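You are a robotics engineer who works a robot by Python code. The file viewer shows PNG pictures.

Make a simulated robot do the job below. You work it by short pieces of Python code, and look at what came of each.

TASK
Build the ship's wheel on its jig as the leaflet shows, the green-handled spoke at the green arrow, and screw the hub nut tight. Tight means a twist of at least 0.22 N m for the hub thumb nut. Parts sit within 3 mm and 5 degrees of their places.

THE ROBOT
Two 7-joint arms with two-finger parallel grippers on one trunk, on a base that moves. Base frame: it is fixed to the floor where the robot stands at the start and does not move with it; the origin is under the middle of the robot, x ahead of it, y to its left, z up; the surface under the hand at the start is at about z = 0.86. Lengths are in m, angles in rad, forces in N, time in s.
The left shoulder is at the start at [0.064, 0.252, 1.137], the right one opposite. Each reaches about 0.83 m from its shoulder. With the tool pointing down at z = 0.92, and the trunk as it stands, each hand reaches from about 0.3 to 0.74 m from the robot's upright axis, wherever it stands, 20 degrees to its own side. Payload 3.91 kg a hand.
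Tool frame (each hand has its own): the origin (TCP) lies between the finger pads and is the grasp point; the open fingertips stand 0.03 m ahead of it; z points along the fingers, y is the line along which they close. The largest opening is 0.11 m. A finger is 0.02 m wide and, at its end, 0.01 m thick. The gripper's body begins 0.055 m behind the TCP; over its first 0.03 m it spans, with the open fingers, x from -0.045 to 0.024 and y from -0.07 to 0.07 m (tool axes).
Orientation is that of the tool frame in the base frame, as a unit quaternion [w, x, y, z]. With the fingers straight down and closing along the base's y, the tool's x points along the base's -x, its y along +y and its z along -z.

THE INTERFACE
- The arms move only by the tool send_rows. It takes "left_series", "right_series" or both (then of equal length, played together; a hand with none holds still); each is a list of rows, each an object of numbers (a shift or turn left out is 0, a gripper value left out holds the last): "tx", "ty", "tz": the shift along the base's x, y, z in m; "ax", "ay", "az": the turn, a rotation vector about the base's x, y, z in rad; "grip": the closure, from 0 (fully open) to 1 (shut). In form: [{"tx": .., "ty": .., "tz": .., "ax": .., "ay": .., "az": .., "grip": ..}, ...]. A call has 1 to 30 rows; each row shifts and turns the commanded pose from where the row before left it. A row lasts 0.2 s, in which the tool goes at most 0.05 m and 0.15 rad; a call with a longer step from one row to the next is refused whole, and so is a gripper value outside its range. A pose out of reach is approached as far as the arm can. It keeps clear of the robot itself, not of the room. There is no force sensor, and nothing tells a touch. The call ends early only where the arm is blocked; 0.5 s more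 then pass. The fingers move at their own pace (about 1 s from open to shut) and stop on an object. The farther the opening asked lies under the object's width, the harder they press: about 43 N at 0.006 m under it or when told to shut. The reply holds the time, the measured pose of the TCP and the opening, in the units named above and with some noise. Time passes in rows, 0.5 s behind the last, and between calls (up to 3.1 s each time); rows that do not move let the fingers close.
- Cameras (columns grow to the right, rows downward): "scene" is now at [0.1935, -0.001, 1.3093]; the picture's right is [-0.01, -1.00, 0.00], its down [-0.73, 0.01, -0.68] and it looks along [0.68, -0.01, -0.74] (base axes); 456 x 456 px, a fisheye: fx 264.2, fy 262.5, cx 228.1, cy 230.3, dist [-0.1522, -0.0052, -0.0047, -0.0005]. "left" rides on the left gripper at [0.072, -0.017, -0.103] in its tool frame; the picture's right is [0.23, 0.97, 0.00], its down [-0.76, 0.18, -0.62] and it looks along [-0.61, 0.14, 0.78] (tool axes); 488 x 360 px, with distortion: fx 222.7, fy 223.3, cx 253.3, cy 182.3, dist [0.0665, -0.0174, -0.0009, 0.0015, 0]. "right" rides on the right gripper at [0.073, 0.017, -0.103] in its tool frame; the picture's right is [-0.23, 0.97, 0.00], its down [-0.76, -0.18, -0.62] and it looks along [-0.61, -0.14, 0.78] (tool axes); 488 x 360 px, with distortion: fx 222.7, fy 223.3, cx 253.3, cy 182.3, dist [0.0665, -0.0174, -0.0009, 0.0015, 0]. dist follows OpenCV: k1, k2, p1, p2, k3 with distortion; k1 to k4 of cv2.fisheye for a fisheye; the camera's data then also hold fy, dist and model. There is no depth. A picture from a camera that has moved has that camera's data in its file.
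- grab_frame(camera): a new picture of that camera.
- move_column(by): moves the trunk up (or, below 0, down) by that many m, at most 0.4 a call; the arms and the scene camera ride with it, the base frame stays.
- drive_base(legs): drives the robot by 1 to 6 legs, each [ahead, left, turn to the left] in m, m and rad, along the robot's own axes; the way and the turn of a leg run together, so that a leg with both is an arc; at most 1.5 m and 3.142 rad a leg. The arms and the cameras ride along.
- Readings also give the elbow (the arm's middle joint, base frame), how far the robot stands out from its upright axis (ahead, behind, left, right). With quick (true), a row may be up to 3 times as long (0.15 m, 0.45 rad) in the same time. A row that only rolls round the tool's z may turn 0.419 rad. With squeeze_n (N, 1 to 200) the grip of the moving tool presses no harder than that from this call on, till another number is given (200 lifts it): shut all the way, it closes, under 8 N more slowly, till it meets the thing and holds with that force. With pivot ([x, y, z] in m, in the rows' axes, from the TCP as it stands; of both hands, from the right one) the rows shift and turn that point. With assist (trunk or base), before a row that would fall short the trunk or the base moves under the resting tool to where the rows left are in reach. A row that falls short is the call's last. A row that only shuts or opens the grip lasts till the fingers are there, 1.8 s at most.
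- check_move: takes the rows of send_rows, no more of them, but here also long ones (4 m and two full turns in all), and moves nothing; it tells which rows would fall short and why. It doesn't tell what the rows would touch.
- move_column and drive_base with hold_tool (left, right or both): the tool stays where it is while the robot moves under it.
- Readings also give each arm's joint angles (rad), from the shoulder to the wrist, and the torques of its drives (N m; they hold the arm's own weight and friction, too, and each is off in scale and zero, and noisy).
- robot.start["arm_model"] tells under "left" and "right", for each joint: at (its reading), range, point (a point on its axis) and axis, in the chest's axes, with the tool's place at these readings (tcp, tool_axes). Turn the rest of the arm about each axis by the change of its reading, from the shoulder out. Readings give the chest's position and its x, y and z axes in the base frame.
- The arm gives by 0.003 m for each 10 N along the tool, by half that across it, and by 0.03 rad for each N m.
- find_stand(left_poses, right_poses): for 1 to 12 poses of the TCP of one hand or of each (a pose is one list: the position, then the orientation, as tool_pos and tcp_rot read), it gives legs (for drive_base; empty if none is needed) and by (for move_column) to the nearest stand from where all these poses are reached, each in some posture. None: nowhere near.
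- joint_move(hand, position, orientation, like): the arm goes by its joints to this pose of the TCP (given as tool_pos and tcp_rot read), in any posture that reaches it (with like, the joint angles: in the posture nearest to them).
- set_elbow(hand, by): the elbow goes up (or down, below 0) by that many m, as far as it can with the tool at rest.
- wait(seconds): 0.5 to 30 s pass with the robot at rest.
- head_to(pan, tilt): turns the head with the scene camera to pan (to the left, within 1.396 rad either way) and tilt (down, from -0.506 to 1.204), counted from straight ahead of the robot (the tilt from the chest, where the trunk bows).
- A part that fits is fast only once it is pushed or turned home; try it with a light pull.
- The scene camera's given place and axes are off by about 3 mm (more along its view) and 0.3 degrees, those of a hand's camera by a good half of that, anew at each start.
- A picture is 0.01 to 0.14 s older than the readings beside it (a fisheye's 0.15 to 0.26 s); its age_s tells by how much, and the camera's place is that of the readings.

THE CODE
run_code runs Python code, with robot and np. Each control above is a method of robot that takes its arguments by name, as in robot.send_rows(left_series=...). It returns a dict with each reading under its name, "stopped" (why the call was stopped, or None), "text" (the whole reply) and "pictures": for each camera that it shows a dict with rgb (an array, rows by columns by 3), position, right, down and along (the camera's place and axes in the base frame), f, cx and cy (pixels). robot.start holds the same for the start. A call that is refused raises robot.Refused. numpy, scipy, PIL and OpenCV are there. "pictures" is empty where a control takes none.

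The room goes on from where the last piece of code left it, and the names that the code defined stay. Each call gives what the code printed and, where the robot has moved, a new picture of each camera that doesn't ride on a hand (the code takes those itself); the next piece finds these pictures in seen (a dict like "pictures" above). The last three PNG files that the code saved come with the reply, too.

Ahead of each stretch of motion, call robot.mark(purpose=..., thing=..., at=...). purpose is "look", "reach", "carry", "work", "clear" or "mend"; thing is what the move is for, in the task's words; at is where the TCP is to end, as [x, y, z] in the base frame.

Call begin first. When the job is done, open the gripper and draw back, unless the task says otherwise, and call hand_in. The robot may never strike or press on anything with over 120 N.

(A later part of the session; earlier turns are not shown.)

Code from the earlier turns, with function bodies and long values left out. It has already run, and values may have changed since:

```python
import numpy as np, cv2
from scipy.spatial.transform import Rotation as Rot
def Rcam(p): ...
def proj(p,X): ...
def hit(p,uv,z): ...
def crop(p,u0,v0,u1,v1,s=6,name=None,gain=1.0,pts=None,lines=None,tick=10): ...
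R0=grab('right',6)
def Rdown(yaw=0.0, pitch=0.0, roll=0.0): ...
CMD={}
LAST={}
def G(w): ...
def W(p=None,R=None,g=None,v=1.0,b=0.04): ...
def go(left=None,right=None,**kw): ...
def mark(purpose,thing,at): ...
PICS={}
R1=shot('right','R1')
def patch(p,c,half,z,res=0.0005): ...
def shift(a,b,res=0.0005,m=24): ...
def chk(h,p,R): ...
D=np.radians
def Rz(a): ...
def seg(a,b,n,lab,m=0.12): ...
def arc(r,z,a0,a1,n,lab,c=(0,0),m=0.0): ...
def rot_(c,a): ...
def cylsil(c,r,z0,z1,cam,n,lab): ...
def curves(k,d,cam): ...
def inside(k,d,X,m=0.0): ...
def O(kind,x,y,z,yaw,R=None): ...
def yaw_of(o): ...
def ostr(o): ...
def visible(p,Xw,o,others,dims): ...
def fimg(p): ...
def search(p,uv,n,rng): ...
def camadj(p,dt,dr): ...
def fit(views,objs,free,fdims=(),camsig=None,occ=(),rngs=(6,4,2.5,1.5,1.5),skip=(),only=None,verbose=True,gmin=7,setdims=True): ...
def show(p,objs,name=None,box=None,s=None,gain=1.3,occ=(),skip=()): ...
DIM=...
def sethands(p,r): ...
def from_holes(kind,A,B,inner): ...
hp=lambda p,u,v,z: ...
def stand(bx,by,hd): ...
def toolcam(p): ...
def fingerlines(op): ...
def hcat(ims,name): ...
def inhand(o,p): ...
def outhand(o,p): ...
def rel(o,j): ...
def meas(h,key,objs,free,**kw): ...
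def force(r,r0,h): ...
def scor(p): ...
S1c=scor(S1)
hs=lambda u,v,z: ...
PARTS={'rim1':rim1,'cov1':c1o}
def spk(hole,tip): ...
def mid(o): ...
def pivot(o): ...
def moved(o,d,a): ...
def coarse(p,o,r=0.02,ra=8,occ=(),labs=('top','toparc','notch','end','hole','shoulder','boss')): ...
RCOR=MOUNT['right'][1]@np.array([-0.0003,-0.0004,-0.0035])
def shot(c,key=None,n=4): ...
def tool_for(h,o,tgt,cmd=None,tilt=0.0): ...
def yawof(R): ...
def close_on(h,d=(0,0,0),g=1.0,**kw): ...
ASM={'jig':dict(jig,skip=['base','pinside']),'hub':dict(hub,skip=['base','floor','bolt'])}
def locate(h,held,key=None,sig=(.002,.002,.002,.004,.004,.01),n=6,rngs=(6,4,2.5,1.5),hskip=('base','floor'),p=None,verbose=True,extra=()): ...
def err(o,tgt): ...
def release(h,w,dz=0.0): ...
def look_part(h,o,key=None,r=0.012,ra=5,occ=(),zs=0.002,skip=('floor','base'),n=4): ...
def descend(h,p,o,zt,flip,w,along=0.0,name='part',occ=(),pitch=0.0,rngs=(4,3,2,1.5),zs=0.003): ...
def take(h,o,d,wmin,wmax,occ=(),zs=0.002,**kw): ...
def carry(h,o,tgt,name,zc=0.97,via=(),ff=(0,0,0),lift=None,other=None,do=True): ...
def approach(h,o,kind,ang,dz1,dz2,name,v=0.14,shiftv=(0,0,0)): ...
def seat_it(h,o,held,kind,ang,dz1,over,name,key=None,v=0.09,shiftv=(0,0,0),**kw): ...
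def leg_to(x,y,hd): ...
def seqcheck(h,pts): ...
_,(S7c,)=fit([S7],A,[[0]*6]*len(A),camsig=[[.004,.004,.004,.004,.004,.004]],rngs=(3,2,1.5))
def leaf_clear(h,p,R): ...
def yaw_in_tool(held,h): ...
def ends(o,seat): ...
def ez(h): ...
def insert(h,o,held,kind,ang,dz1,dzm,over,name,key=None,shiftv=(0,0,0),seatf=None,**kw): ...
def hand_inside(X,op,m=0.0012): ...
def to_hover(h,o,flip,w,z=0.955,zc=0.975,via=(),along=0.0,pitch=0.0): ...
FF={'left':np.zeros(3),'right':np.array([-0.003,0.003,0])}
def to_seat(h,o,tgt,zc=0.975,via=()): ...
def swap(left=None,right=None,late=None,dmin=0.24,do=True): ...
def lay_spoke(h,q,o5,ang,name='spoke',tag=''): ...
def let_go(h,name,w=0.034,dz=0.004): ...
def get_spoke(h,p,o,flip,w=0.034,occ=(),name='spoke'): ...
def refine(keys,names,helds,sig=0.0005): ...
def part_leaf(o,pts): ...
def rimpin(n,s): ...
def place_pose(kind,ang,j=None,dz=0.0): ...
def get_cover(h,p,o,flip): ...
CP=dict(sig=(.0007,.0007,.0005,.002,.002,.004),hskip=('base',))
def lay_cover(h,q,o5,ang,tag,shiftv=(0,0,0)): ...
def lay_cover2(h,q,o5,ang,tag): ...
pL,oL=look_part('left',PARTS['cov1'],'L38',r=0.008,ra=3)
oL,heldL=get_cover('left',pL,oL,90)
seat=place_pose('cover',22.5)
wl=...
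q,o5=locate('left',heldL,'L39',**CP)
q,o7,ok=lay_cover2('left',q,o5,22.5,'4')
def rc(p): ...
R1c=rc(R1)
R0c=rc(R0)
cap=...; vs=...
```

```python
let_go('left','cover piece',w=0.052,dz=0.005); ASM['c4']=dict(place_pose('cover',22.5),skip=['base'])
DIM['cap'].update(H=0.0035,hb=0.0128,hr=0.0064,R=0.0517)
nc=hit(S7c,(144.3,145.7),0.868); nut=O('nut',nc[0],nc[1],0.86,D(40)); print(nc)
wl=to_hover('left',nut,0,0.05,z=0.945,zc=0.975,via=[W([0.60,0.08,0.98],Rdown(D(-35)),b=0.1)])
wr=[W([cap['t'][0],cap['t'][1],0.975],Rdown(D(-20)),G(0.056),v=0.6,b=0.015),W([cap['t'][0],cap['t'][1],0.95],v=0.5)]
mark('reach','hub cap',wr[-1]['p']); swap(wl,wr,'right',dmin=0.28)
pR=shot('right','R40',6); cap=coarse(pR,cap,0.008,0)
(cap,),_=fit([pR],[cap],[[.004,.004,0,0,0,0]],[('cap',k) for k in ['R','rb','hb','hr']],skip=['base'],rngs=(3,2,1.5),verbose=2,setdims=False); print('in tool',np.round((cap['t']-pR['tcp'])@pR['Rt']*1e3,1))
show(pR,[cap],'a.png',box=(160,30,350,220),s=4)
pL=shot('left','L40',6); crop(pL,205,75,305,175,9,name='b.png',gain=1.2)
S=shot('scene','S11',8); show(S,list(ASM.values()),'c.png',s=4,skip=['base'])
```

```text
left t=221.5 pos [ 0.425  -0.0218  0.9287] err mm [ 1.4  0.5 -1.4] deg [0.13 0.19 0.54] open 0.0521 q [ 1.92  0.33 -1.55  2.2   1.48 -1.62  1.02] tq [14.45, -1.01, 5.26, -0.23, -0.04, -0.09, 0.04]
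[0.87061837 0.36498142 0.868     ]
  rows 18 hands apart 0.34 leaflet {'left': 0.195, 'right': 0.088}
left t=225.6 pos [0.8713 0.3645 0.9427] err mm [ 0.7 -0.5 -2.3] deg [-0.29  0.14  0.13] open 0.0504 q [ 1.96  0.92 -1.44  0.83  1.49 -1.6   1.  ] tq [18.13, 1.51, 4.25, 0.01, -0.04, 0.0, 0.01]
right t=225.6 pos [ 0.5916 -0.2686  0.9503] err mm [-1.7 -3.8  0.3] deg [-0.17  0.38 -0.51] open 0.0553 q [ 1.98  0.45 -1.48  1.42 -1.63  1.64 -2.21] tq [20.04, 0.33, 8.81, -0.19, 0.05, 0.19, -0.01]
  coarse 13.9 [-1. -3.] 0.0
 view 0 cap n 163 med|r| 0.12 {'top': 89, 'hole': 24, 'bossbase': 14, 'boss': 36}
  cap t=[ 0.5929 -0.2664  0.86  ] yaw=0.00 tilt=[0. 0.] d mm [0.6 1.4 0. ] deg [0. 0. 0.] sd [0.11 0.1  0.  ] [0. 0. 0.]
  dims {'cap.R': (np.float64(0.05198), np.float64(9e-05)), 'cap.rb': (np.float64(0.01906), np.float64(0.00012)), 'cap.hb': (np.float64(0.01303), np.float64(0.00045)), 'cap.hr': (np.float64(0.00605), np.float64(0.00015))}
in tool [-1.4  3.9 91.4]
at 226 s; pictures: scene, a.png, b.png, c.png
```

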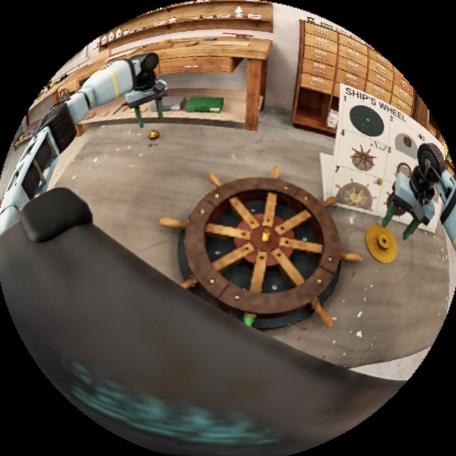

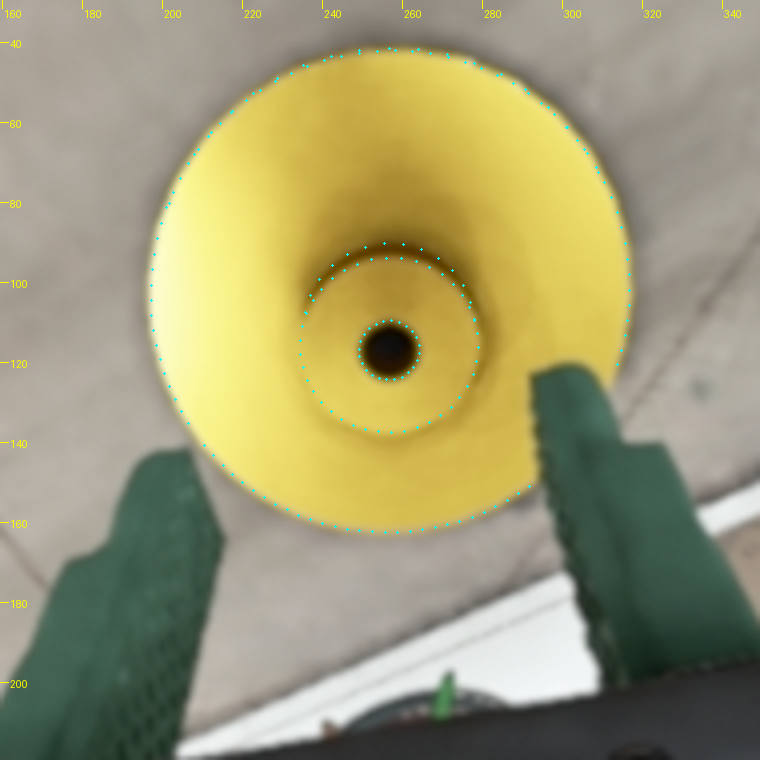

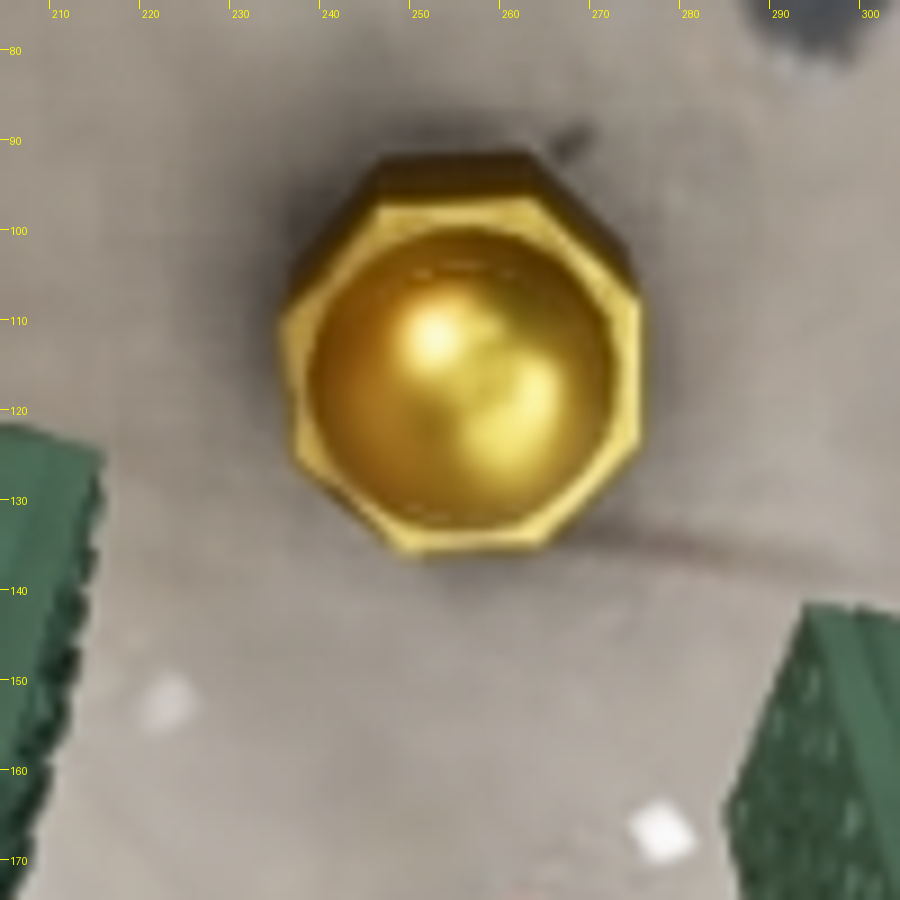

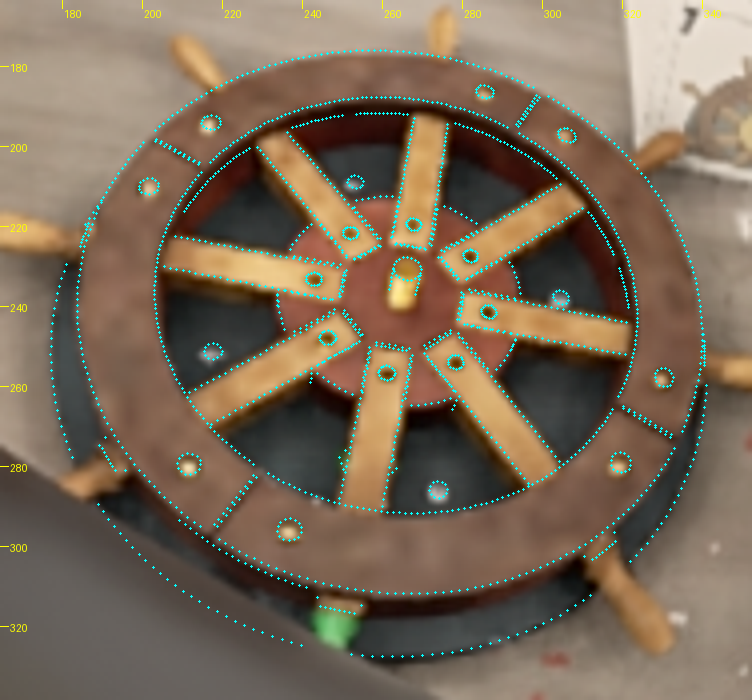

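```python
DIM['cap'].update(R=0.052,rb=0.019,hb=0.013,hr=0.0062)
off=pR['tcp']-CMD['right'][0]; pg=np.r_[(cap['t']-off)[:2],0.8955-0.7*off[2]]
mark('reach','hub cap',pg)
go(right=[W(pg+[0,0,0.03],v=0.5,b=0.012),W(pg,g=G(0.052),v=0.35)])
p2=shot('right','R41',6); (c2,),_=fit([p2],[cap],[[.004,.004,.002,0,0,0]],skip=['base'],rngs=(6,4,3,2,1.5),verbose=2)
t=(c2['t']-p2['tcp'])@p2['Rt']; print('in tool',np.round(t*1e3,1)); show(p2,[c2],'g.png',box=(150,30,360,225),s=4)
assert abs(t[0])<0.003 and abs(t[1])<0.004 and 0.0335<t[2]<0.039
d=p2['Rt']@np.array([t[0],t[1],max(0,t[2]-0.0355)])
r=close_on('right',d); assert 0.033<r['right_opening']<0.041
p3=shot('right','R42',6); o=outhand(inhand(c2,p2),p3); o['t']=o['t']-d
(c3,),_=fit([p3],[o],[[.002,.002,.001,0,0,0]],skip=['base'],rngs=(4,3,2,1.5),verbose=2); heldR=inhand(c3,p3); print('in tool',np.round((c3['t']-p3['tcp'])@p3['Rt']*1e3,1))
HB=ASM['hub']['t']
def cap_seat(dz=0.0): return dict(kind='cap',t=np.r_[ASM['hub']['t'][:2],0.898+dz],R=c3['R'].copy())
FF['right']=np.array([0.0,0.0,0])
wr=to_seat('right',c3,cap_seat(0.030),zc=0.982)
mark('carry','hub cap',wr[-1]['p']); swap(None,wr)
KP=dict(sig=(.001,.001,.001,.003,.003,0),hskip=('base',))
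q,o5=locate('right',heldR,'R43',**KP); err(o5,cap_seat())
show(q,[o5]+list(ASM.values()),'b.png',box=(0,0,488,240),s=3)
```

```text
right t=226.7 pos [ 0.5953 -0.2659  0.8937] err mm [ 0.1 -4.  -0.8] deg [-0.19  0.27 -0.39] open 0.0524 q [ 1.9   0.44 -1.52  1.4  -1.69  1.55 -2.22] tq [20.22, 1.37, 8.5, 0.62, -0.01, 0.06, 0.01]
 view 0 cap n 146 med|r| 0.16 {'top': 76, 'hole': 24, 'bossbase': 10, 'boss': 36}
  cap t=[ 0.5927 -0.2665  0.8598] yaw=0.00 tilt=[0. 0.] d mm [-0.2 -0.1 -0.2] deg [0. 0. 0.] sd [0.08 0.08 0.2 ] [0. 0. 0.]
in tool [ 0.6  0.2 36. ]
right t=228.0 pos [ 0.5947 -0.2645  0.8946] err mm [ 0.1 -3.   0.6] deg [-0.17  0.38 -0.28] open 0.0366 q [ 1.9   0.44 -1.52  1.4  -1.69  1.55 -2.21] tq [20.15, 0.33, 8.28, 0.63, -0.04, 0.03, 0.03]
 view 0 cap n 132 med|r| 0.16 {'top': 75, 'hole': 24, 'bossbase': 7, 'boss': 26}
  cap t=[ 0.5939 -0.2665  0.8599] yaw=0.02 tilt=[0.   0.03] d mm [-0.3 -0.4 -0.4] deg [0. 0. 0.] sd [0.09 0.09 0.21] [0. 0. 0.]
in tool [ 0.2 -0.4 36. ]
  to [0.5441 0.0243 0.962 ] yaw -20.0
  rows 11 hands apart 0.47 leaflet {'right': 0.068}
right t=230.6 pos [0.543  0.0224 0.963 ] err mm [-1.1 -1.9  1. ] deg [-0.07  0.25 -0.51] open 0.0361 q [ 2.   -0.09 -1.5   1.49 -1.61  1.65 -1.59] tq [18.26, -0.23, 9.48, 0.11, 0.08, 0.09, 0.02]
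 view 0 jig n 30 med|r| 0.27 
 view 0 hub n 28 med|r| 0.25 
 view 0 rim n 27 med|r| 1.12 
 view 0 rim n 18 med|r| 1.09 
 view 0 spoke n 34 med|r| 0.27 
 view 0 spoke n 26 med|r| 0.42 
 view 0 spoke n 4 med|r| 0.61 
 view 0 spoke n 37 med|r| 0.63 
 view 0 spoke n 20 med|r| 0.68 
 view 0 spoke n 24 med|r| 0.28 
 view 0 spoke n 8 med|r| 0.66 
 view 0 spoke n 28 med|r| 0.48 
 view 0 cover n 80 med|r| 0.10 
 view 0 cover n 66 med|r| 0.25 
 view 0 cover n 78 med|r| 0.27 
 view 0 cover n 91 med|r| 0.44 
  cam 0 mm [-0.14  1.63 -0.12] deg [ 0.19 -0.27 -0.01] sd [0.29 0.24 0.13]
 view 0 cap n 127 med|r| 0.13 
  cap t=[0.5436 0.0223 0.9284] yaw=-0.07 tilt=[-0.21 -0.11] d mm [0.1 0.  0.2] deg [-0.06 -0.01  0.  ] sd [0.09 0.09 0.21] [0.16 0.15 0.  ]
  >> part-seat (radial,tang,up) mm [ 0.13  2.89 30.41] rot deg [ 0.14 -0.22 -0.1 ]
at 231 s; pictures: scene, g.png, b.png
```

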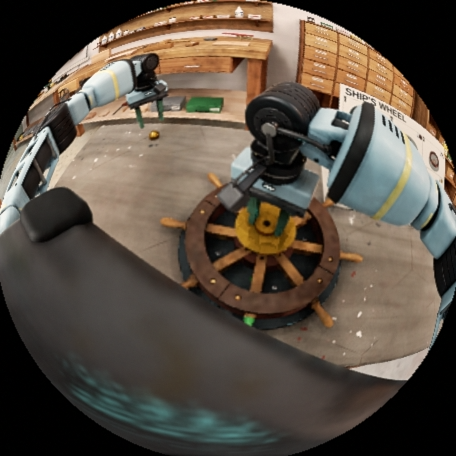

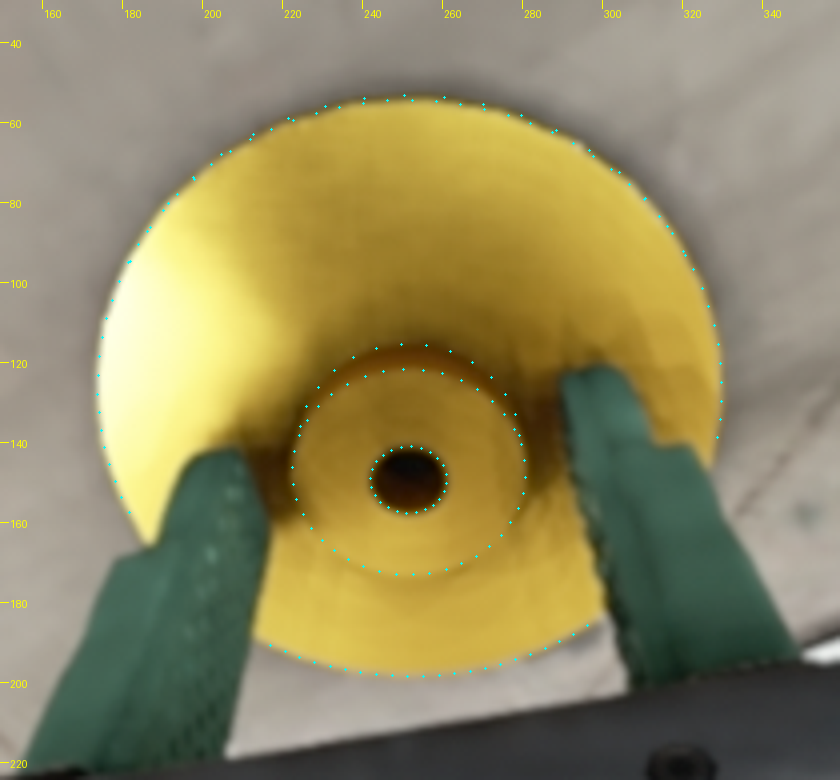

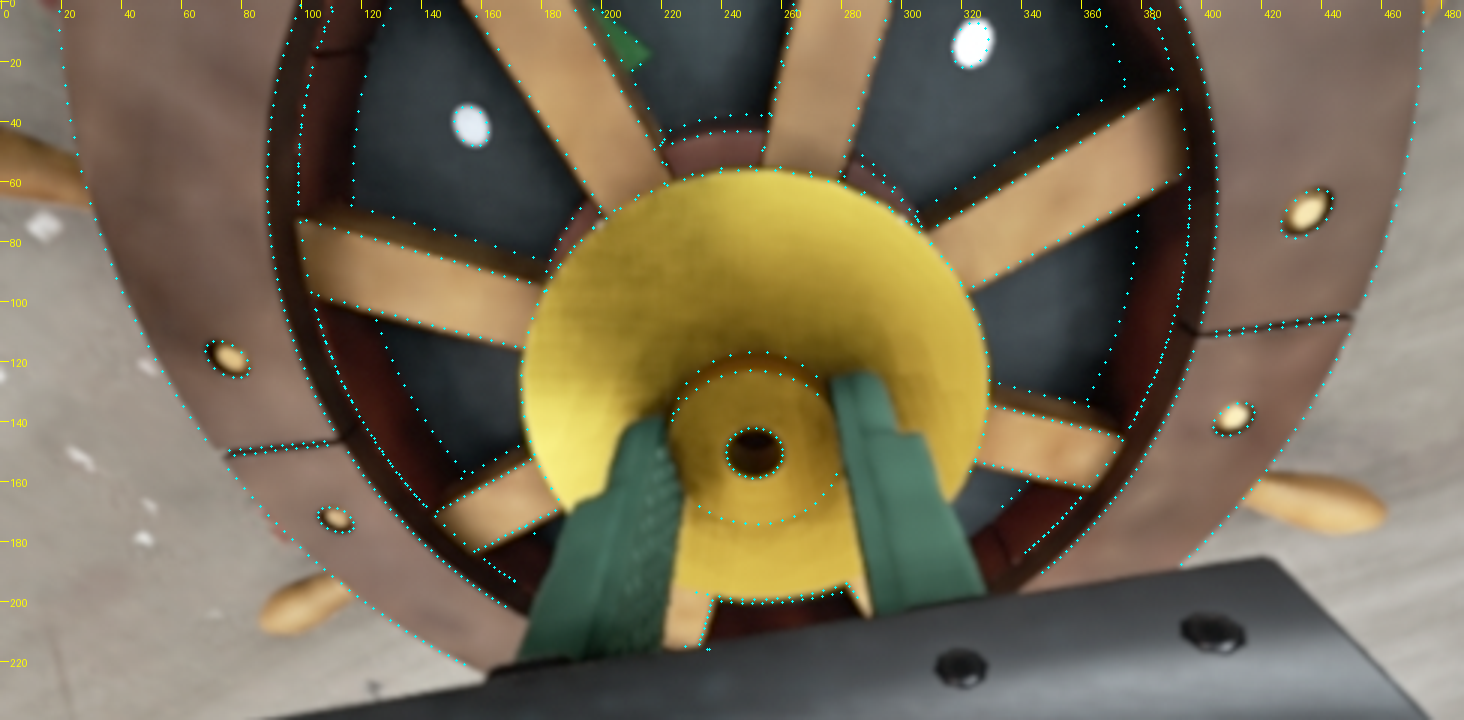

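```python
import inspect
q,o5=locate('right',heldR,'Rcap1',**KP)
d,e=err(o5,cap_seat())
print(o5['t']-cap_seat()['t'])
show(q,[ASM['hub'],o5,ASM['jig']],'a.png')
pL=shot('left','L41',8)
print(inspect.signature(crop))
from PIL import Image
im=Image.fromarray(pL['rgb'].astype(np.uint8)).crop((216,70,296,150)).resize((960,960),Image.BICUBIC); im.save('b.png')
Image.fromarray(q['rgb'].astype(np.uint8)).resize((976,720),Image.BICUBIC).save('c.png')
```

```text
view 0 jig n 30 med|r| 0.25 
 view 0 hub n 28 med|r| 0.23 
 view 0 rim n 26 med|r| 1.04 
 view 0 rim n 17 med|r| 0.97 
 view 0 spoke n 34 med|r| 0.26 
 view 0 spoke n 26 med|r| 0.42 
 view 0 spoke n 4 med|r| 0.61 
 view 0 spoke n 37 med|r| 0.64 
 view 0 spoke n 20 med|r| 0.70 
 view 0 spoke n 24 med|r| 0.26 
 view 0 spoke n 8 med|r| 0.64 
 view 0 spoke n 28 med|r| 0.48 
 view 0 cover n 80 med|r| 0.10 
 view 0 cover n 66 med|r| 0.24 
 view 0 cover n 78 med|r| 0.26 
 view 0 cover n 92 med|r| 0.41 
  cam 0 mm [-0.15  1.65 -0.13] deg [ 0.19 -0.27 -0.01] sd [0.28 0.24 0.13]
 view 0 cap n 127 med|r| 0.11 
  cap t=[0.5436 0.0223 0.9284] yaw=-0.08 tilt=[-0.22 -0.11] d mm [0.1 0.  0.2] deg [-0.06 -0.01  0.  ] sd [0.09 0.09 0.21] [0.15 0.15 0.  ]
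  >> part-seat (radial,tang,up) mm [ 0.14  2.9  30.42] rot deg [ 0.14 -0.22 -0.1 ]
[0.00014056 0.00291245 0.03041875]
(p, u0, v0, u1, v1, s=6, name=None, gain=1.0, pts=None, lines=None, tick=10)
at 231 s; pictures: a.png, b.png, c.png
```

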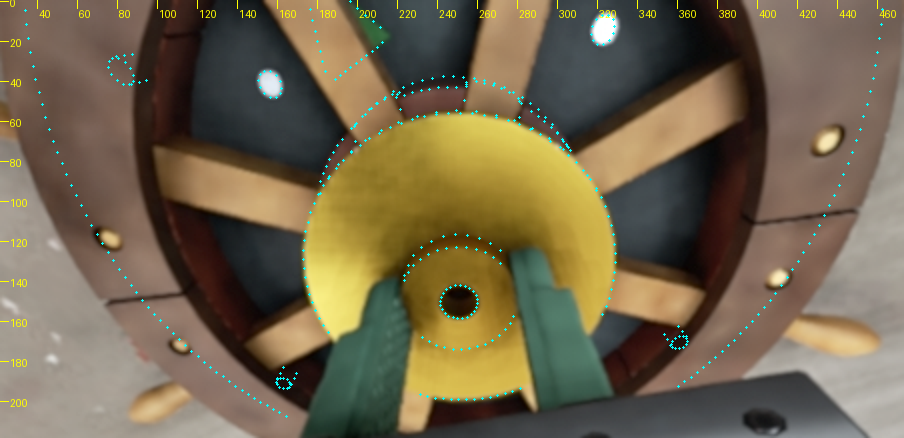

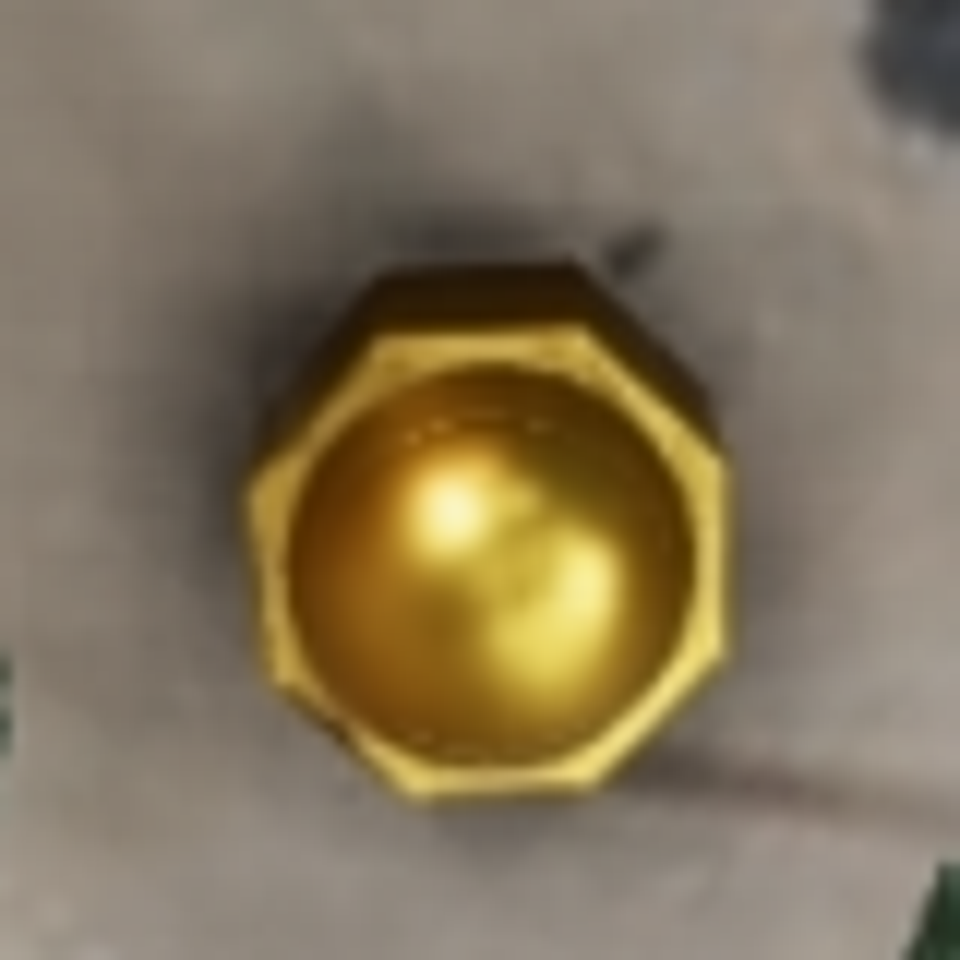

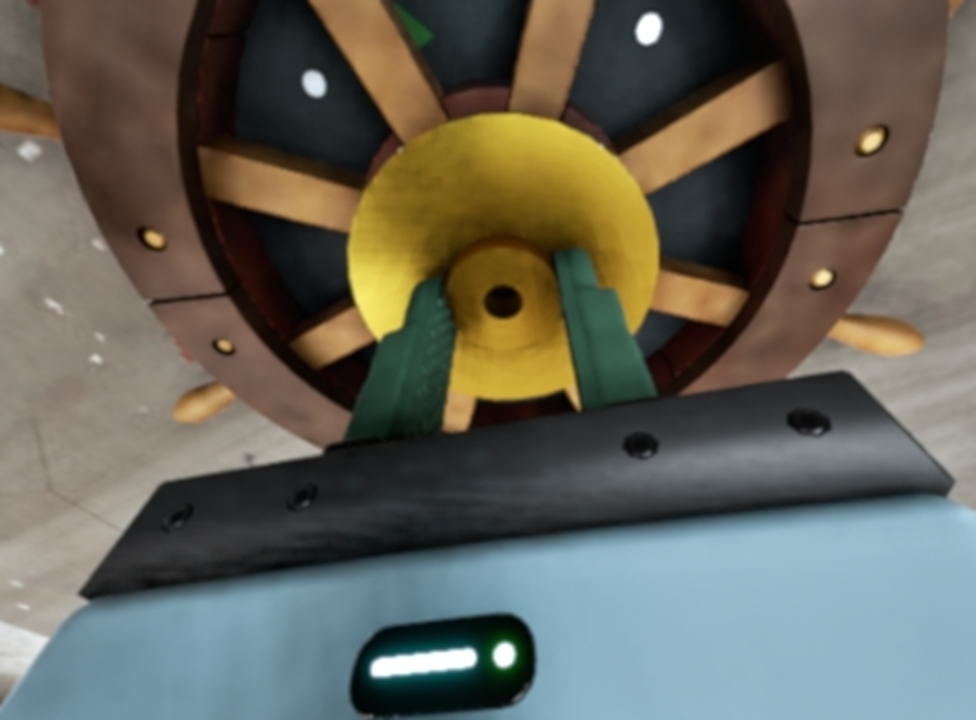

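```python
pa,Ra=tool_for('right',o5,cap_seat(0.024))
pb,_=tool_for('right',o5,cap_seat())
mark('carry','hub cap',pb)
r=go(right=[W(pa,v=0.1)])
q,o5=locate('right',heldR,'Rcap2',**KP)
d,e=err(o5,cap_seat())
show(q,[ASM['hub'],o5]+[ASM[k] for k in ['c1','c2','c3','c4']],'a.png')
```

```text
right t=231.3 pos [0.5444 0.0182 0.9576] err mm [ 0.4 -3.2  2. ] deg [-0.07  0.25 -0.51] open 0.0361 q [ 1.99 -0.08 -1.51  1.5  -1.61  1.64 -1.6 ] tq [18.04, 0.63, 10.14, 0.3, 0.0, 0.08, 0.0]
 view 0 jig n 28 med|r| 0.27 
 view 0 hub n 29 med|r| 0.19 
 view 0 rim n 29 med|r| 1.17 
 view 0 rim n 16 med|r| 0.83 
 view 0 spoke n 35 med|r| 0.27 
 view 0 spoke n 24 med|r| 0.58 
 view 0 spoke n 2 med|r| 0.94 
 view 0 spoke n 38 med|r| 0.58 
 view 0 spoke n 20 med|r| 0.51 
 view 0 spoke n 24 med|r| 0.16 
 view 0 spoke n 9 med|r| 0.79 
 view 0 spoke n 30 med|r| 0.31 
 view 0 cover n 80 med|r| 0.10 
 view 0 cover n 60 med|r| 0.25 
 view 0 cover n 78 med|r| 0.21 
 view 0 cover n 89 med|r| 0.49 
  cam 0 mm [-0.34  1.2   0.31] deg [ 0.18 -0.21 -0.02] sd [0.27 0.23 0.13]
 view 0 cap n 122 med|r| 0.14 
  cap t=[0.544  0.0194 0.9228] yaw=-0.01 tilt=[-0.25 -0.17] d mm [0.1 0.  0.2] deg [-0.05 -0.    0.  ] sd [0.09 0.09 0.21] [0.16 0.15 0.  ]
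  >> part-seat (radial,tang,up) mm [ 0.57  0.06 24.76] rot deg [ 0.2  -0.26 -0.03]
at 231 s; pictures: scene, a.png
```

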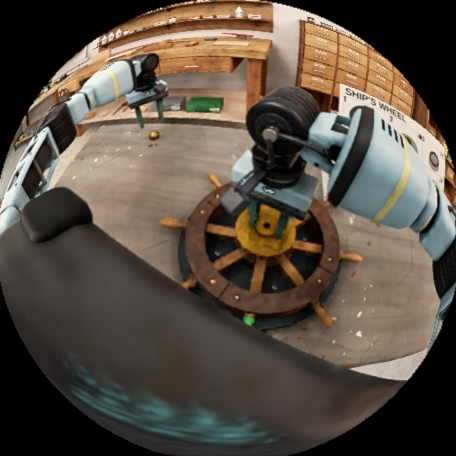

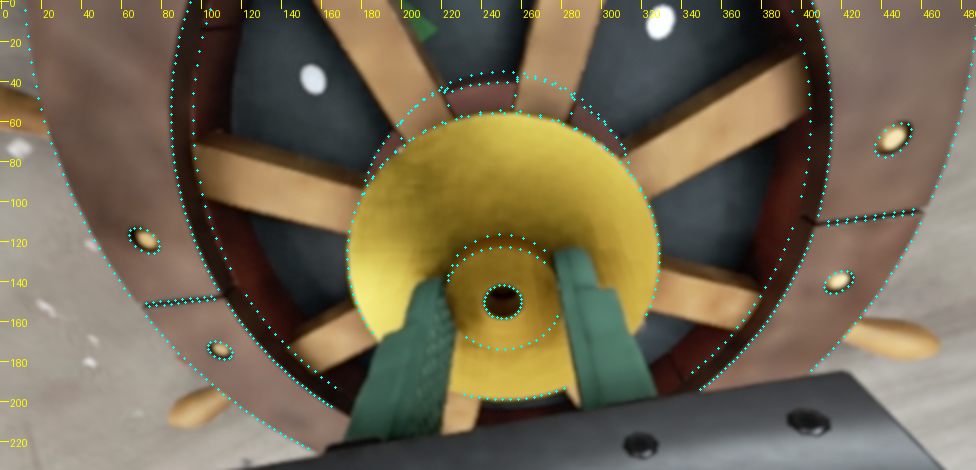

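```python
q,o6,d,e,r0,jam=insert('right',o5,heldR,'cap',0,0.0222,0.013,0.004,'hub cap','Rcap3',seatf=cap_seat,**KP)
print(jam)
show(q,[ASM['hub'],o6]+[ASM[k] for k in ['c1','c2','c3','c4']],'a.png')
crop(q,200,100,300,200,s=8,name='b.png')
```

```text
mid: held up by -1.7 mm F [1.31 0.09 1.07]
right t=233.5 pos [0.5426 0.0185 0.9337] err mm [-0.8 -2.8  6.9] deg [-0.07  0.25 -0.54] open 0.0361 q [ 1.96 -0.08 -1.54  1.5  -1.65  1.6  -1.6 ] tq [14.33, -0.06, 5.84, 0.04, -0.05, -0.13, 0.01]
  end: held up by 4.9 mm F [  0.58   1.83 -12.44  -0.2   -0.04  -0.01]
  >> part-seat (radial,tang,up) mm [ 0.15 -0.83 -0.07] rot deg [ 0.25 -0.47  0.02]
False
at 234 s; pictures: scene, a.png, b.png
```

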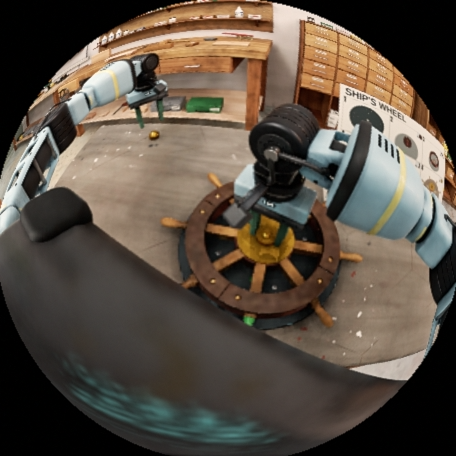

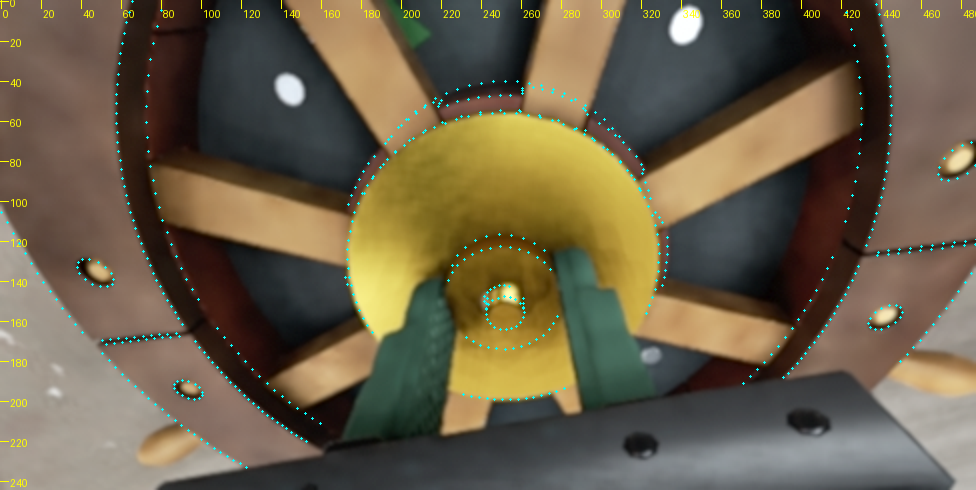

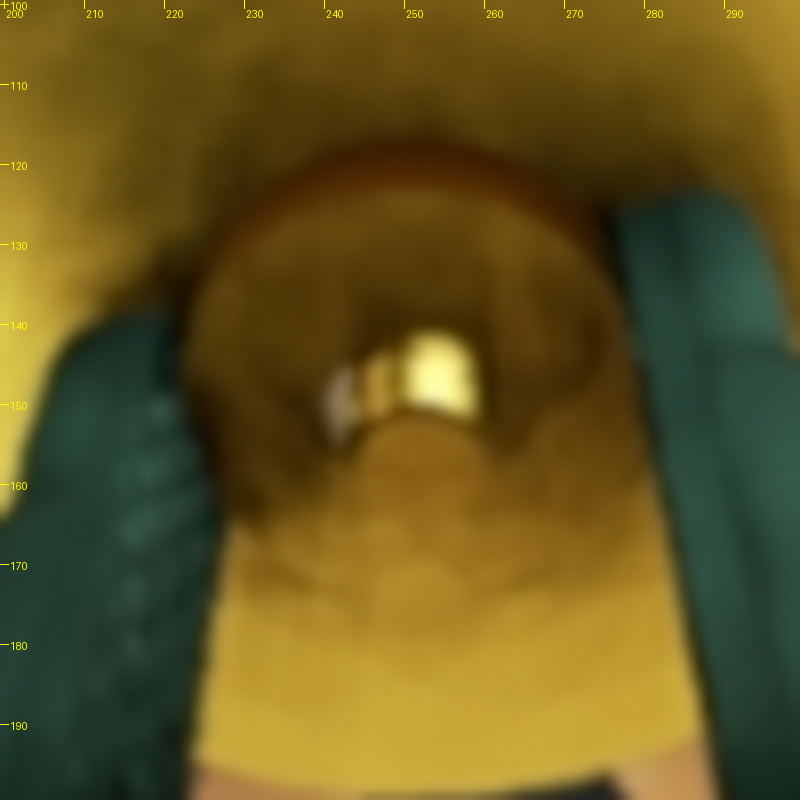

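```python
from scipy.optimize import least_squares
top=np.array([(378,338),(585,325),(728,462),(727,655),(598,790),(415,800),(272,680),(248,492)])/12+[215.5,69.5]
bas=np.array([(378,275),(575,258)])/12+[215.5,69.5]
pL=PICS['L41']
print(np.round([hit(pL,uv,0.872) for uv in top],4))
def nutpts(x):
    cx,cy,a,R,h=x
    sg=SG
    T=np.array([[cx+R*np.cos(a+sg*k*np.pi/4),cy+R*np.sin(a+sg*k*np.pi/4),0.86+h] for k in range(8)])
    B=T[:2].copy(); B[:,2]=0.86
    return np.vstack([T,B])
P=np.array([hit(pL,uv,0.872) for uv in top]); c=P.mean(0); a0=np.arctan2(*(P[0]-c)[1::-1]); a1=np.arctan2(*(P[1]-c)[1::-1]); SG=np.sign(np.sin(a1-a0))
f=lambda x:(np.array(proj(pL,nutpts(x)))-np.vstack([top,bas])).ravel()
s=least_squares(f,[c[0],c[1],a0,0.017,0.012]); print(s.x, np.degrees(s.x[2]), np.round(s.fun,2))
print('flats normal', (np.degrees(s.x[2])+22.5)%45, 'across flats', 2*s.x[3]*np.cos(np.pi/8))
print(pL['tcp'], np.degrees(yawof(pL['Rt'])), LAST['left_tool_pos'], CMD['left'][0])
# stud
for z in [0.9187,0.921,0.923,0.925]:
    th=np.linspace(0,2*np.pi,60); C=np.c_[cap_seat()['t'][0]+0.006*np.cos(th),cap_seat()['t'][1]+0.006*np.sin(th),np.full(60,z)]
    uv=np.array(proj(q,C)); print(z,uv.min(0).round(1),uv.max(0).round(1))
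print(DIM.get('nut'),DIM.get('cap'),DIM.get('hub'))
```

```text
[[0.8652 0.3458 0.872 ]
 [0.8542 0.3531 0.872 ]
 [0.8516 0.3659 0.872 ]
 [0.8589 0.377  0.872 ]
 [0.8718 0.3799 0.872 ]
 [0.8827 0.3727 0.872 ]
 [0.8852 0.3596 0.872 ]
 [0.8782 0.3485 0.872 ]]
[ 0.86820937  0.36236121 -1.75505035  0.0171192   0.01326891] -100.55697776694815 [-0.11  0.08 -0.15 -0.01  0.14  0.01  0.16 -0.08 -0.05 -0.24 -0.15 -0.15 -0.21  0.21  0.    0.14  0.27 -0.14  0.1   0.15]
flats normal 11.943022233051849 across flats 0.03163215974389109
[0.87194854 0.3623754  0.94456332] 2298.2773893375565 [0.8711, 0.3649, 0.9437] [0.87061837 0.36498142 0.945     ]
0.9187 [242.5 147.9] [261.6 164.3]
0.921 [242.4 149.9] [261.7 166.3]
0.923 [242.3 151.6] [261.8 168.1]
0.925 [242.2 153.3] [261.9 170. ]
{'R': 0.013, 'H': 0.018} {'R': 0.052, 'H': 0.0035, 'rb': 0.019, 'hb': 0.013, 'hr': 0.0062} {'R': 0.055, 'H': 0.026, 'w': 0.019, 'ri': np.float64(0.026428652536848285), 'hf': 0.0078, 'rp': 0.04, 'pr': 0.0025, 'ph': 0.0205, 'rb': np.float64(0.005969491708370755), 'hb': 0.0467}
at 234 s; pictures: none, as the robot has not moved
```

```python
print(LAST['left_joint angles'])
nutT=np.array([0.8682,0.3624]); gl=CMD['left'][0].copy(); gl[:2]+=nutT-pL['tcp'][:2]; gl[2]=0.8935
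print(gl)
let_go('right','hub cap',w=0.054,dz=0.005)
ASM['cap']=cap_seat()
pr=CMD['right'][0].copy()
wr=[W(pr+[0,0,0.05],v=0.6,b=0.02),W([0.47,-0.38,0.99],v=1.0)]
wl=[W(gl+[0,0,0.03],Rdown(56.9),v=0.4,b=0.01),W(gl,v=0.25)]
print(Rdown(40.0), CMD['left'][1])
swap(wl,wr,do=False)
```

```text
[1.96, 0.915, -1.436, 0.827, 1.492, -1.597, 0.998]
[0.86686983 0.36500602 0.8935    ]
right t=234.2 pos [0.5423 0.0181 0.9333] err mm [-1.1 -3.2  1.5] deg [-0.56  0.1  -0.42] open 0.0542 q [ 1.96 -0.08 -1.54  1.5  -1.65  1.61 -1.6 ] tq [17.91, -0.23, 8.55, -0.09, 0.07, 0.22, -0.03]
[[ 0.66693806 -0.74511316  0.        ]
 [-0.74511316 -0.66693806  0.        ]
 [ 0.          0.         -1.        ]] [[-0.76604444 -0.64278761  0.        ]
 [-0.64278761  0.76604444  0.        ]
 [ 0.          0.         -1.        ]]
  rows 12 hands apart 0.47 leaflet {'left': 0.395, 'right': 0.177}
at 234 s; pictures: scene
```

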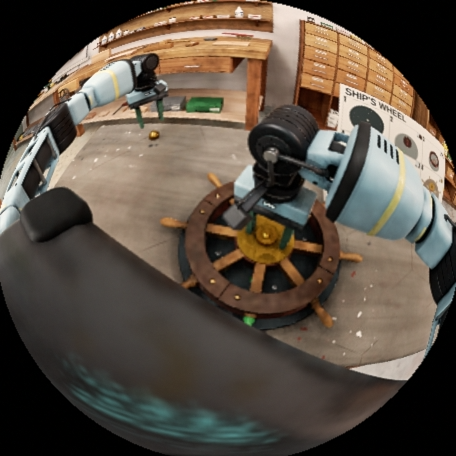

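```python
print(D)
A=[v for k,v in ASM.items() if k!='cap']
pr_=shot('right','Rcap4',6)
_,(qq,)=fit([pr_],A,[[0]*6]*len(A),camsig=[[.004,.004,.003,.003,.003,.008]],occ=[ASM['cap']],rngs=(6,4,2.5,1.5),verbose=False)
(oc,),_=fit([qq],[ASM['cap']],[[.002,.002,.002,.01,.01,0]],skip=['base'],occ=A,rngs=(3,2,1.5),verbose=True)
err(oc,cap_seat())
Rn=Rdown(np.radians(56.9)); print(yawof(Rn))
assert abs(yawof(Rn)-56.9)<0.1
wl=[W(gl+[0,0,0.03],Rn,v=0.4,b=0.01),W(gl,v=0.25)]
mark('reach','hub nut',gl)
r=swap(wl,wr)
pN=shot('left','Lnut1',8)
crop(pN,190,90,320,210,s=7,name='b.png')
```

```text
<ufunc 'radians'>
 view 0 cap n 127 med|r| 0.21 
  cap t=[0.5436 0.0186 0.8981] yaw=0.02 tilt=[-0.13  0.15] d mm [ 0.1 -0.8  0.1] deg [-0.12 -0.14  0.  ] sd [0.11 0.1  0.26] [0.32 0.28 0.  ]
  >> part-seat (radial,tang,up) mm [ 0.15 -0.78  0.09] rot deg [-0.12 -0.14  0.  ]
56.9
  rows 12 hands apart 0.47 leaflet {'left': 0.384, 'right': 0.177}
left t=237.0 pos [0.8693 0.3653 0.8935] err mm [2.4 0.3 0. ] deg [-0.47  0.14  0.17] open 0.0504 q [ 1.86  0.92 -1.41  0.84  1.48 -1.51  1.3 ] tq [18.1, 2.42, 4.3, -0.37, 0.03, -0.12, -0.01]
right t=237.0 pos [ 0.4701 -0.3846  0.9907] err mm [ 0.1 -4.6  0.7] deg [-0.45  0.08 -0.31] open 0.0542 q [ 2.02  0.94 -1.42  1.81 -1.56  1.71 -2.31] tq [16.11, 0.51, 8.56, -0.77, -0.09, 0.22, -0.03]
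at 237 s; pictures: scene, b.png
```

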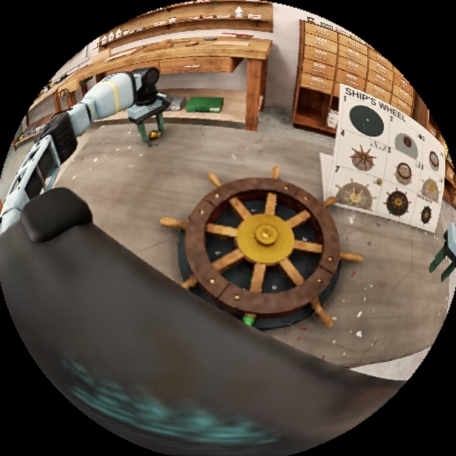

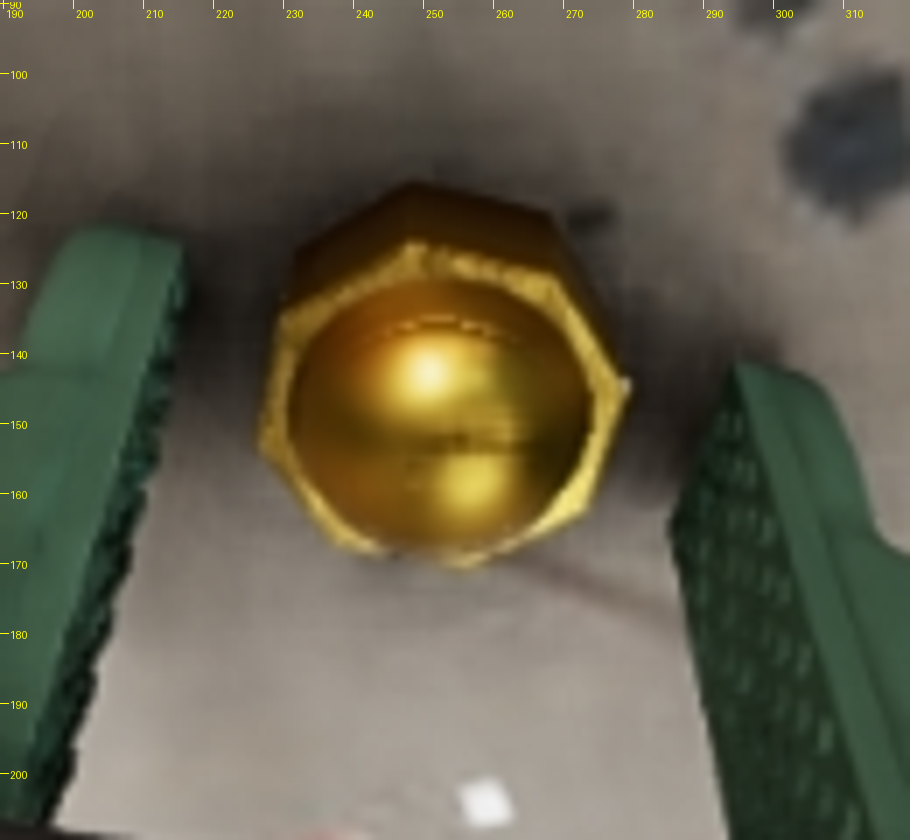

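```python
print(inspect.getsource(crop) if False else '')
from scipy.ndimage import map_coordinates, gaussian_filter
def octa(x,R,h):
    # x: bottom centre (3), yaw of corner 0, tilt a,b ; returns top and bottom corners in world
    Rm=Rot.from_rotvec([x[4],x[5],0]).as_matrix()@Rz(x[3]) if False else Rot.from_rotvec([x[4],x[5],0]).as_matrix()@Rot.from_rotvec([0,0,x[3]]).as_matrix()
    k=np.arange(8)*np.pi/4; B=np.c_[R*np.cos(k),R*np.sin(k),np.zeros(8)]
    return (B+[0,0,h])@Rm.T+x[:3], B@Rm.T+x[:3]
def nutfit(p,x0,R=0.0171,h=0.013,sig=(.003,.003,.002,.1,.002,.002),free=False,rngs=(4,2.5,1.5,1.2),skipy=False):
    im=gaussian_filter(p['rgb'].astype(float),(0.6,0.6,0)); x0=np.array(x0,float); z=np.r_[x0,R,h]; z0=z.copy(); sg=np.r_[sig,(.001,.002) if free else (1e-6,1e-6)]
    def segs(z):
        T,B=octa(z[:6],z[6],z[7]); S=[]
        for k in range(8):
            j=(k+1)%8; m=(B[k]+B[j])/2; n=m-z[:3]; n/=np.linalg.norm(n); v=p['position']-m
            S.append(('t',T[k],T[j],n))
            S.append(('b',B[k],B[j],n,n@v/np.linalg.norm(v)))
        return S
    use=[]
    for i,s in enumerate(segs(z)):
        ny=abs(s[3]@p['Rt'][:,1])
        if skipy and ny>0.9: continue
        if s[0]=='t' or s[4]>0.2: use.append(i)
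    ts=np.linspace(0.2,0.8,7)
    def pts(z):
        S=segs(z); return np.vstack([S[i][1]+ts[:,None]*(S[i][2]-S[i][1]) for i in use]), np.vstack([np.tile((S[i][2]-S[i][1])*0.02,(len(ts),1)) for i in use])
    for rg in rngs:
        P,Tn=pts(z); uv=np.array(proj(p,P)); tg=np.array(proj(p,P+Tn))-uv; tg/=np.linalg.norm(tg,axis=1)[:,None]; nn=np.c_[-tg[:,1],tg[:,0]]
        ss=np.arange(-rg,rg+.01,0.1); off=[];wt=[]
        for u,n_ in zip(uv,nn):
            def smp(d): c=u+(ss+d)[:,None]*n_; return np.stack([map_coordinates(im[...,ch],[c[:,1],c[:,0]],order=1) for ch in range(3)],1)
            g=np.linalg.norm(smp(0.5)-smp(-0.5),axis=1)*np.exp(-0.5*(ss/(rg*1.2))**2); i=g.argmax(); off.append(ss[i]); wt.append(min(1,g[i]/20)*(0<i<len(ss)-1))
        off=np.array(off); wt=np.array(wt); tgt=uv+off[:,None]*nn
        f=lambda zz:np.r_[((np.array(proj(p,pts(zz)[0]))-tgt)*nn).sum(1)*wt/0.5,(zz-z0)/sg]
        s=least_squares(f,z,loss='soft_l1',x_scale=sg); z=s.x
    t=(z[:3]-p['tcp'])@p['Rt']; fl=(np.degrees(z[3])+22.5-yawof(p['Rt'])+22.5)%45-22.5
    print('nut bottom',z[:3].round(4),'R,h',z[6:].round(4),'in tool mm',(t*1e3).round(2),'flat err deg %.1f'%fl,'tilt',np.degrees(z[4:6]).round(1),'med',np.median(abs(off[wt>0])).round(2))
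    return z,np.array(proj(p,pts(z)[0]))
x0=[0.8682,0.3624,0.86,np.radians(-100.56),0,0]
zN0,uv0=nutfit(PICS['L41'],x0,free=True,sig=(.003,.003,1e-5,.1,1e-5,1e-5))
zN,uv=nutfit(pN,x0,free=True,sig=(.003,.003,1e-5,.1,1e-5,1e-5),rngs=(6,4,2.5,1.5,1.2))
print(pN['tcp'])
crop(pN,190,90,320,210,s=7,name='b.png',pts=uv)
```

```text
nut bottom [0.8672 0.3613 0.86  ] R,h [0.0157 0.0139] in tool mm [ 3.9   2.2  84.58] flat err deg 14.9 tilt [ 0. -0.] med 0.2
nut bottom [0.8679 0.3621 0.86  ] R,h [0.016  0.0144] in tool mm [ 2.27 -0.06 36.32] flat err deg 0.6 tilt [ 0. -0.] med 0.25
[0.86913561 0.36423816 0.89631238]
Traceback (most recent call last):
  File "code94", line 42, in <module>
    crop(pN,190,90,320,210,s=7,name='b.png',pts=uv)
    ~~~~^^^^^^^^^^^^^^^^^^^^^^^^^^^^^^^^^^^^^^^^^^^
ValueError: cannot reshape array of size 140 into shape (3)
at 237 s; pictures: none, as the robot has not moved
```

```python
from PIL import ImageDraw
def ov(p,uvs,box,s,name,gain=1.0):
    im=Image.fromarray(np.clip(p['rgb']*gain,0,255).astype(np.uint8)).crop(box).resize(((box[2]-box[0])*s,(box[3]-box[1])*s),Image.BICUBIC); d=ImageDraw.Draw(im)
    for uv,c in zip(uvs,['cyan','red','lime','magenta']):
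        for u,v in uv:
            X=(u+.5-box[0])*s; Y=(v+.5-box[1])*s; d.ellipse([X-2,Y-2,X+2,Y+2],fill=c)
    im.save(name)
def cornerfit(p,top,bas,ib,x0,R=None,h=None,fixz=None):
    def f(z):
        T,B=octa(np.r_[z[:4],0,0],z[4],z[5]); k=int(k0)
        idx=[(k+SG_*i)%8 for i in range(8)]
        r=[(np.array(proj(p,T[[idx[i] for i in range(8) if top[i] is not None]]))-np.array([t for t in top if t is not None])).ravel()]
        if len(bas): r.append((np.array(proj(p,B[[idx[i] for i in ib]]))-bas).ravel())
        if R: r.append([(z[4]-R)*1e5])
        if h: r.append([(z[5]-h)*1e5])
        if fixz: r.append([(z[2]-fixz)*1e5])
        return np.concatenate(r)
    best=None
    for SG_ in (1,-1):
      for k0 in range(8):
        z0=np.r_[x0[:4],0.017,0.013]; c=np.sum(f(z0)**2)
        if best is None or c<best[0]: best=(c,SG_,k0)
    _,SG_,k0=best; s=least_squares(f,np.r_[x0[:4],0.017,0.013],x_scale=1e-3); z=s.x
    t=(z[:3]-p['tcp'])@p['Rt']; fl=(np.degrees(z[3])+22.5-yawof(p['Rt'])+22.5)%45-22.5
    print('corner: bottom',z[:3].round(4),'R,h',z[4:].round(4),'in tool',(t*1e3).round(2),'flat err %.1f'%fl,'rms',np.sqrt(np.mean(s.fun**2)).round(2)); return z
topN=list(np.array([(412,243),(555,277),(630,385),(588,510),(465,570),(335,543),(258,440),(280,315)])/7+[189.5,89.5]); basN=np.array([(412,181),(550,213),(297,250)])/7+[189.5,89.5]
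zc=cornerfit(pN,topN,basN,[0,1,7],x0,fixz=0.86)
zc0=cornerfit(PICS['L41'],list(top),bas,[0,1],x0,fixz=0.86)
T,B=octa(np.r_[zc[:4],0,0],zc[4],zc[5])
ov(pN,[uv,np.array(proj(pN,np.vstack([T,B])))],(215,105,290,180),12,'b.png',1.3)
```

```text
corner: bottom [0.8689 0.3632 0.86  ] R,h [0.0172 0.0132] in tool [ 0.83 -0.39 36.32] flat err -0.5 rms 0.32
corner: bottom [0.8682 0.3624 0.86  ] R,h [0.0171 0.0133] in tool [ 2.47  2.39 84.58] flat err 16.8 rms 0.14
at 237 s; pictures: b.png
```

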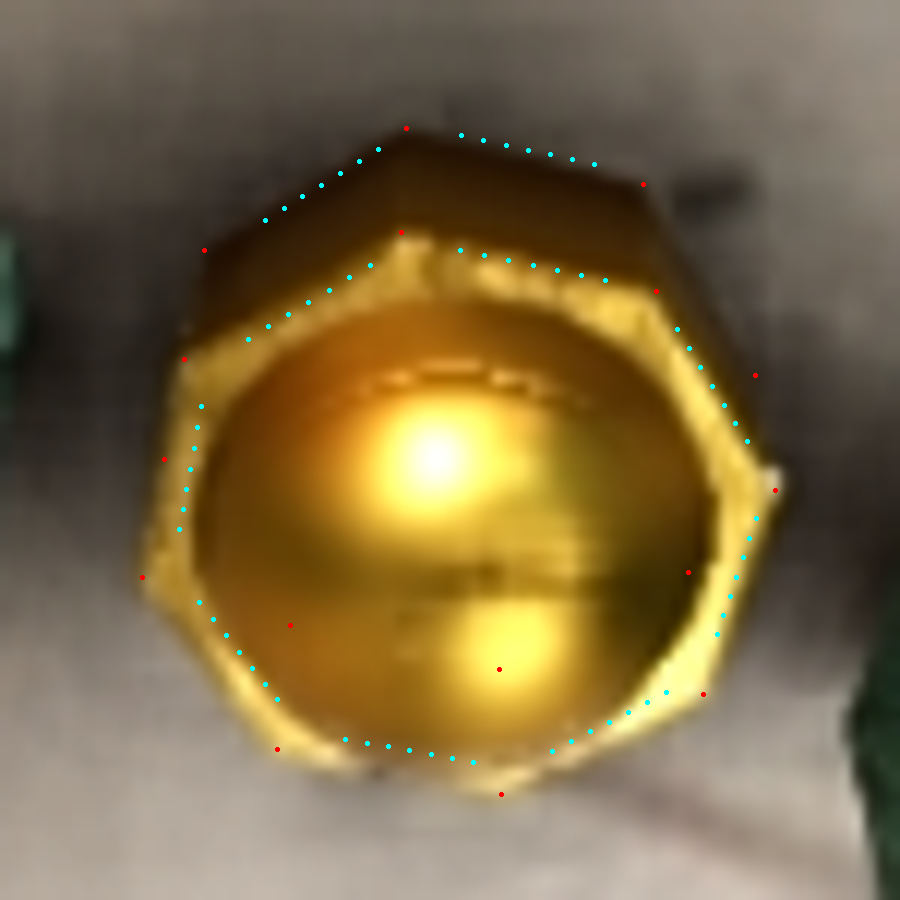

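```python
Rn=CMD['left'][1]
d=Rn@np.array([0.001,-0.0004,0.003])
mark('reach','hub nut',CMD['left'][0]+d)
r=close_on('left',d)
pH=shot('left','Lnut2',10)
print(pH['tcp'])
ov(pH,[],(205,105,300,190),10,'b.png',1.3)
```

```text
left t=237.7 pos [0.8667 0.365  0.8903] err mm [ 0.   1.1 -0.2] deg [-0.47  0.14  0.17] open 0.0309 q [ 1.85  0.92 -1.41  0.83  1.48 -1.51  1.3 ] tq [17.33, 1.25, 3.76, 0.1, 0.31, -0.09, -0.07]
[0.86843885 0.36363632 0.89253853]
at 238 s; pictures: scene, b.png
```

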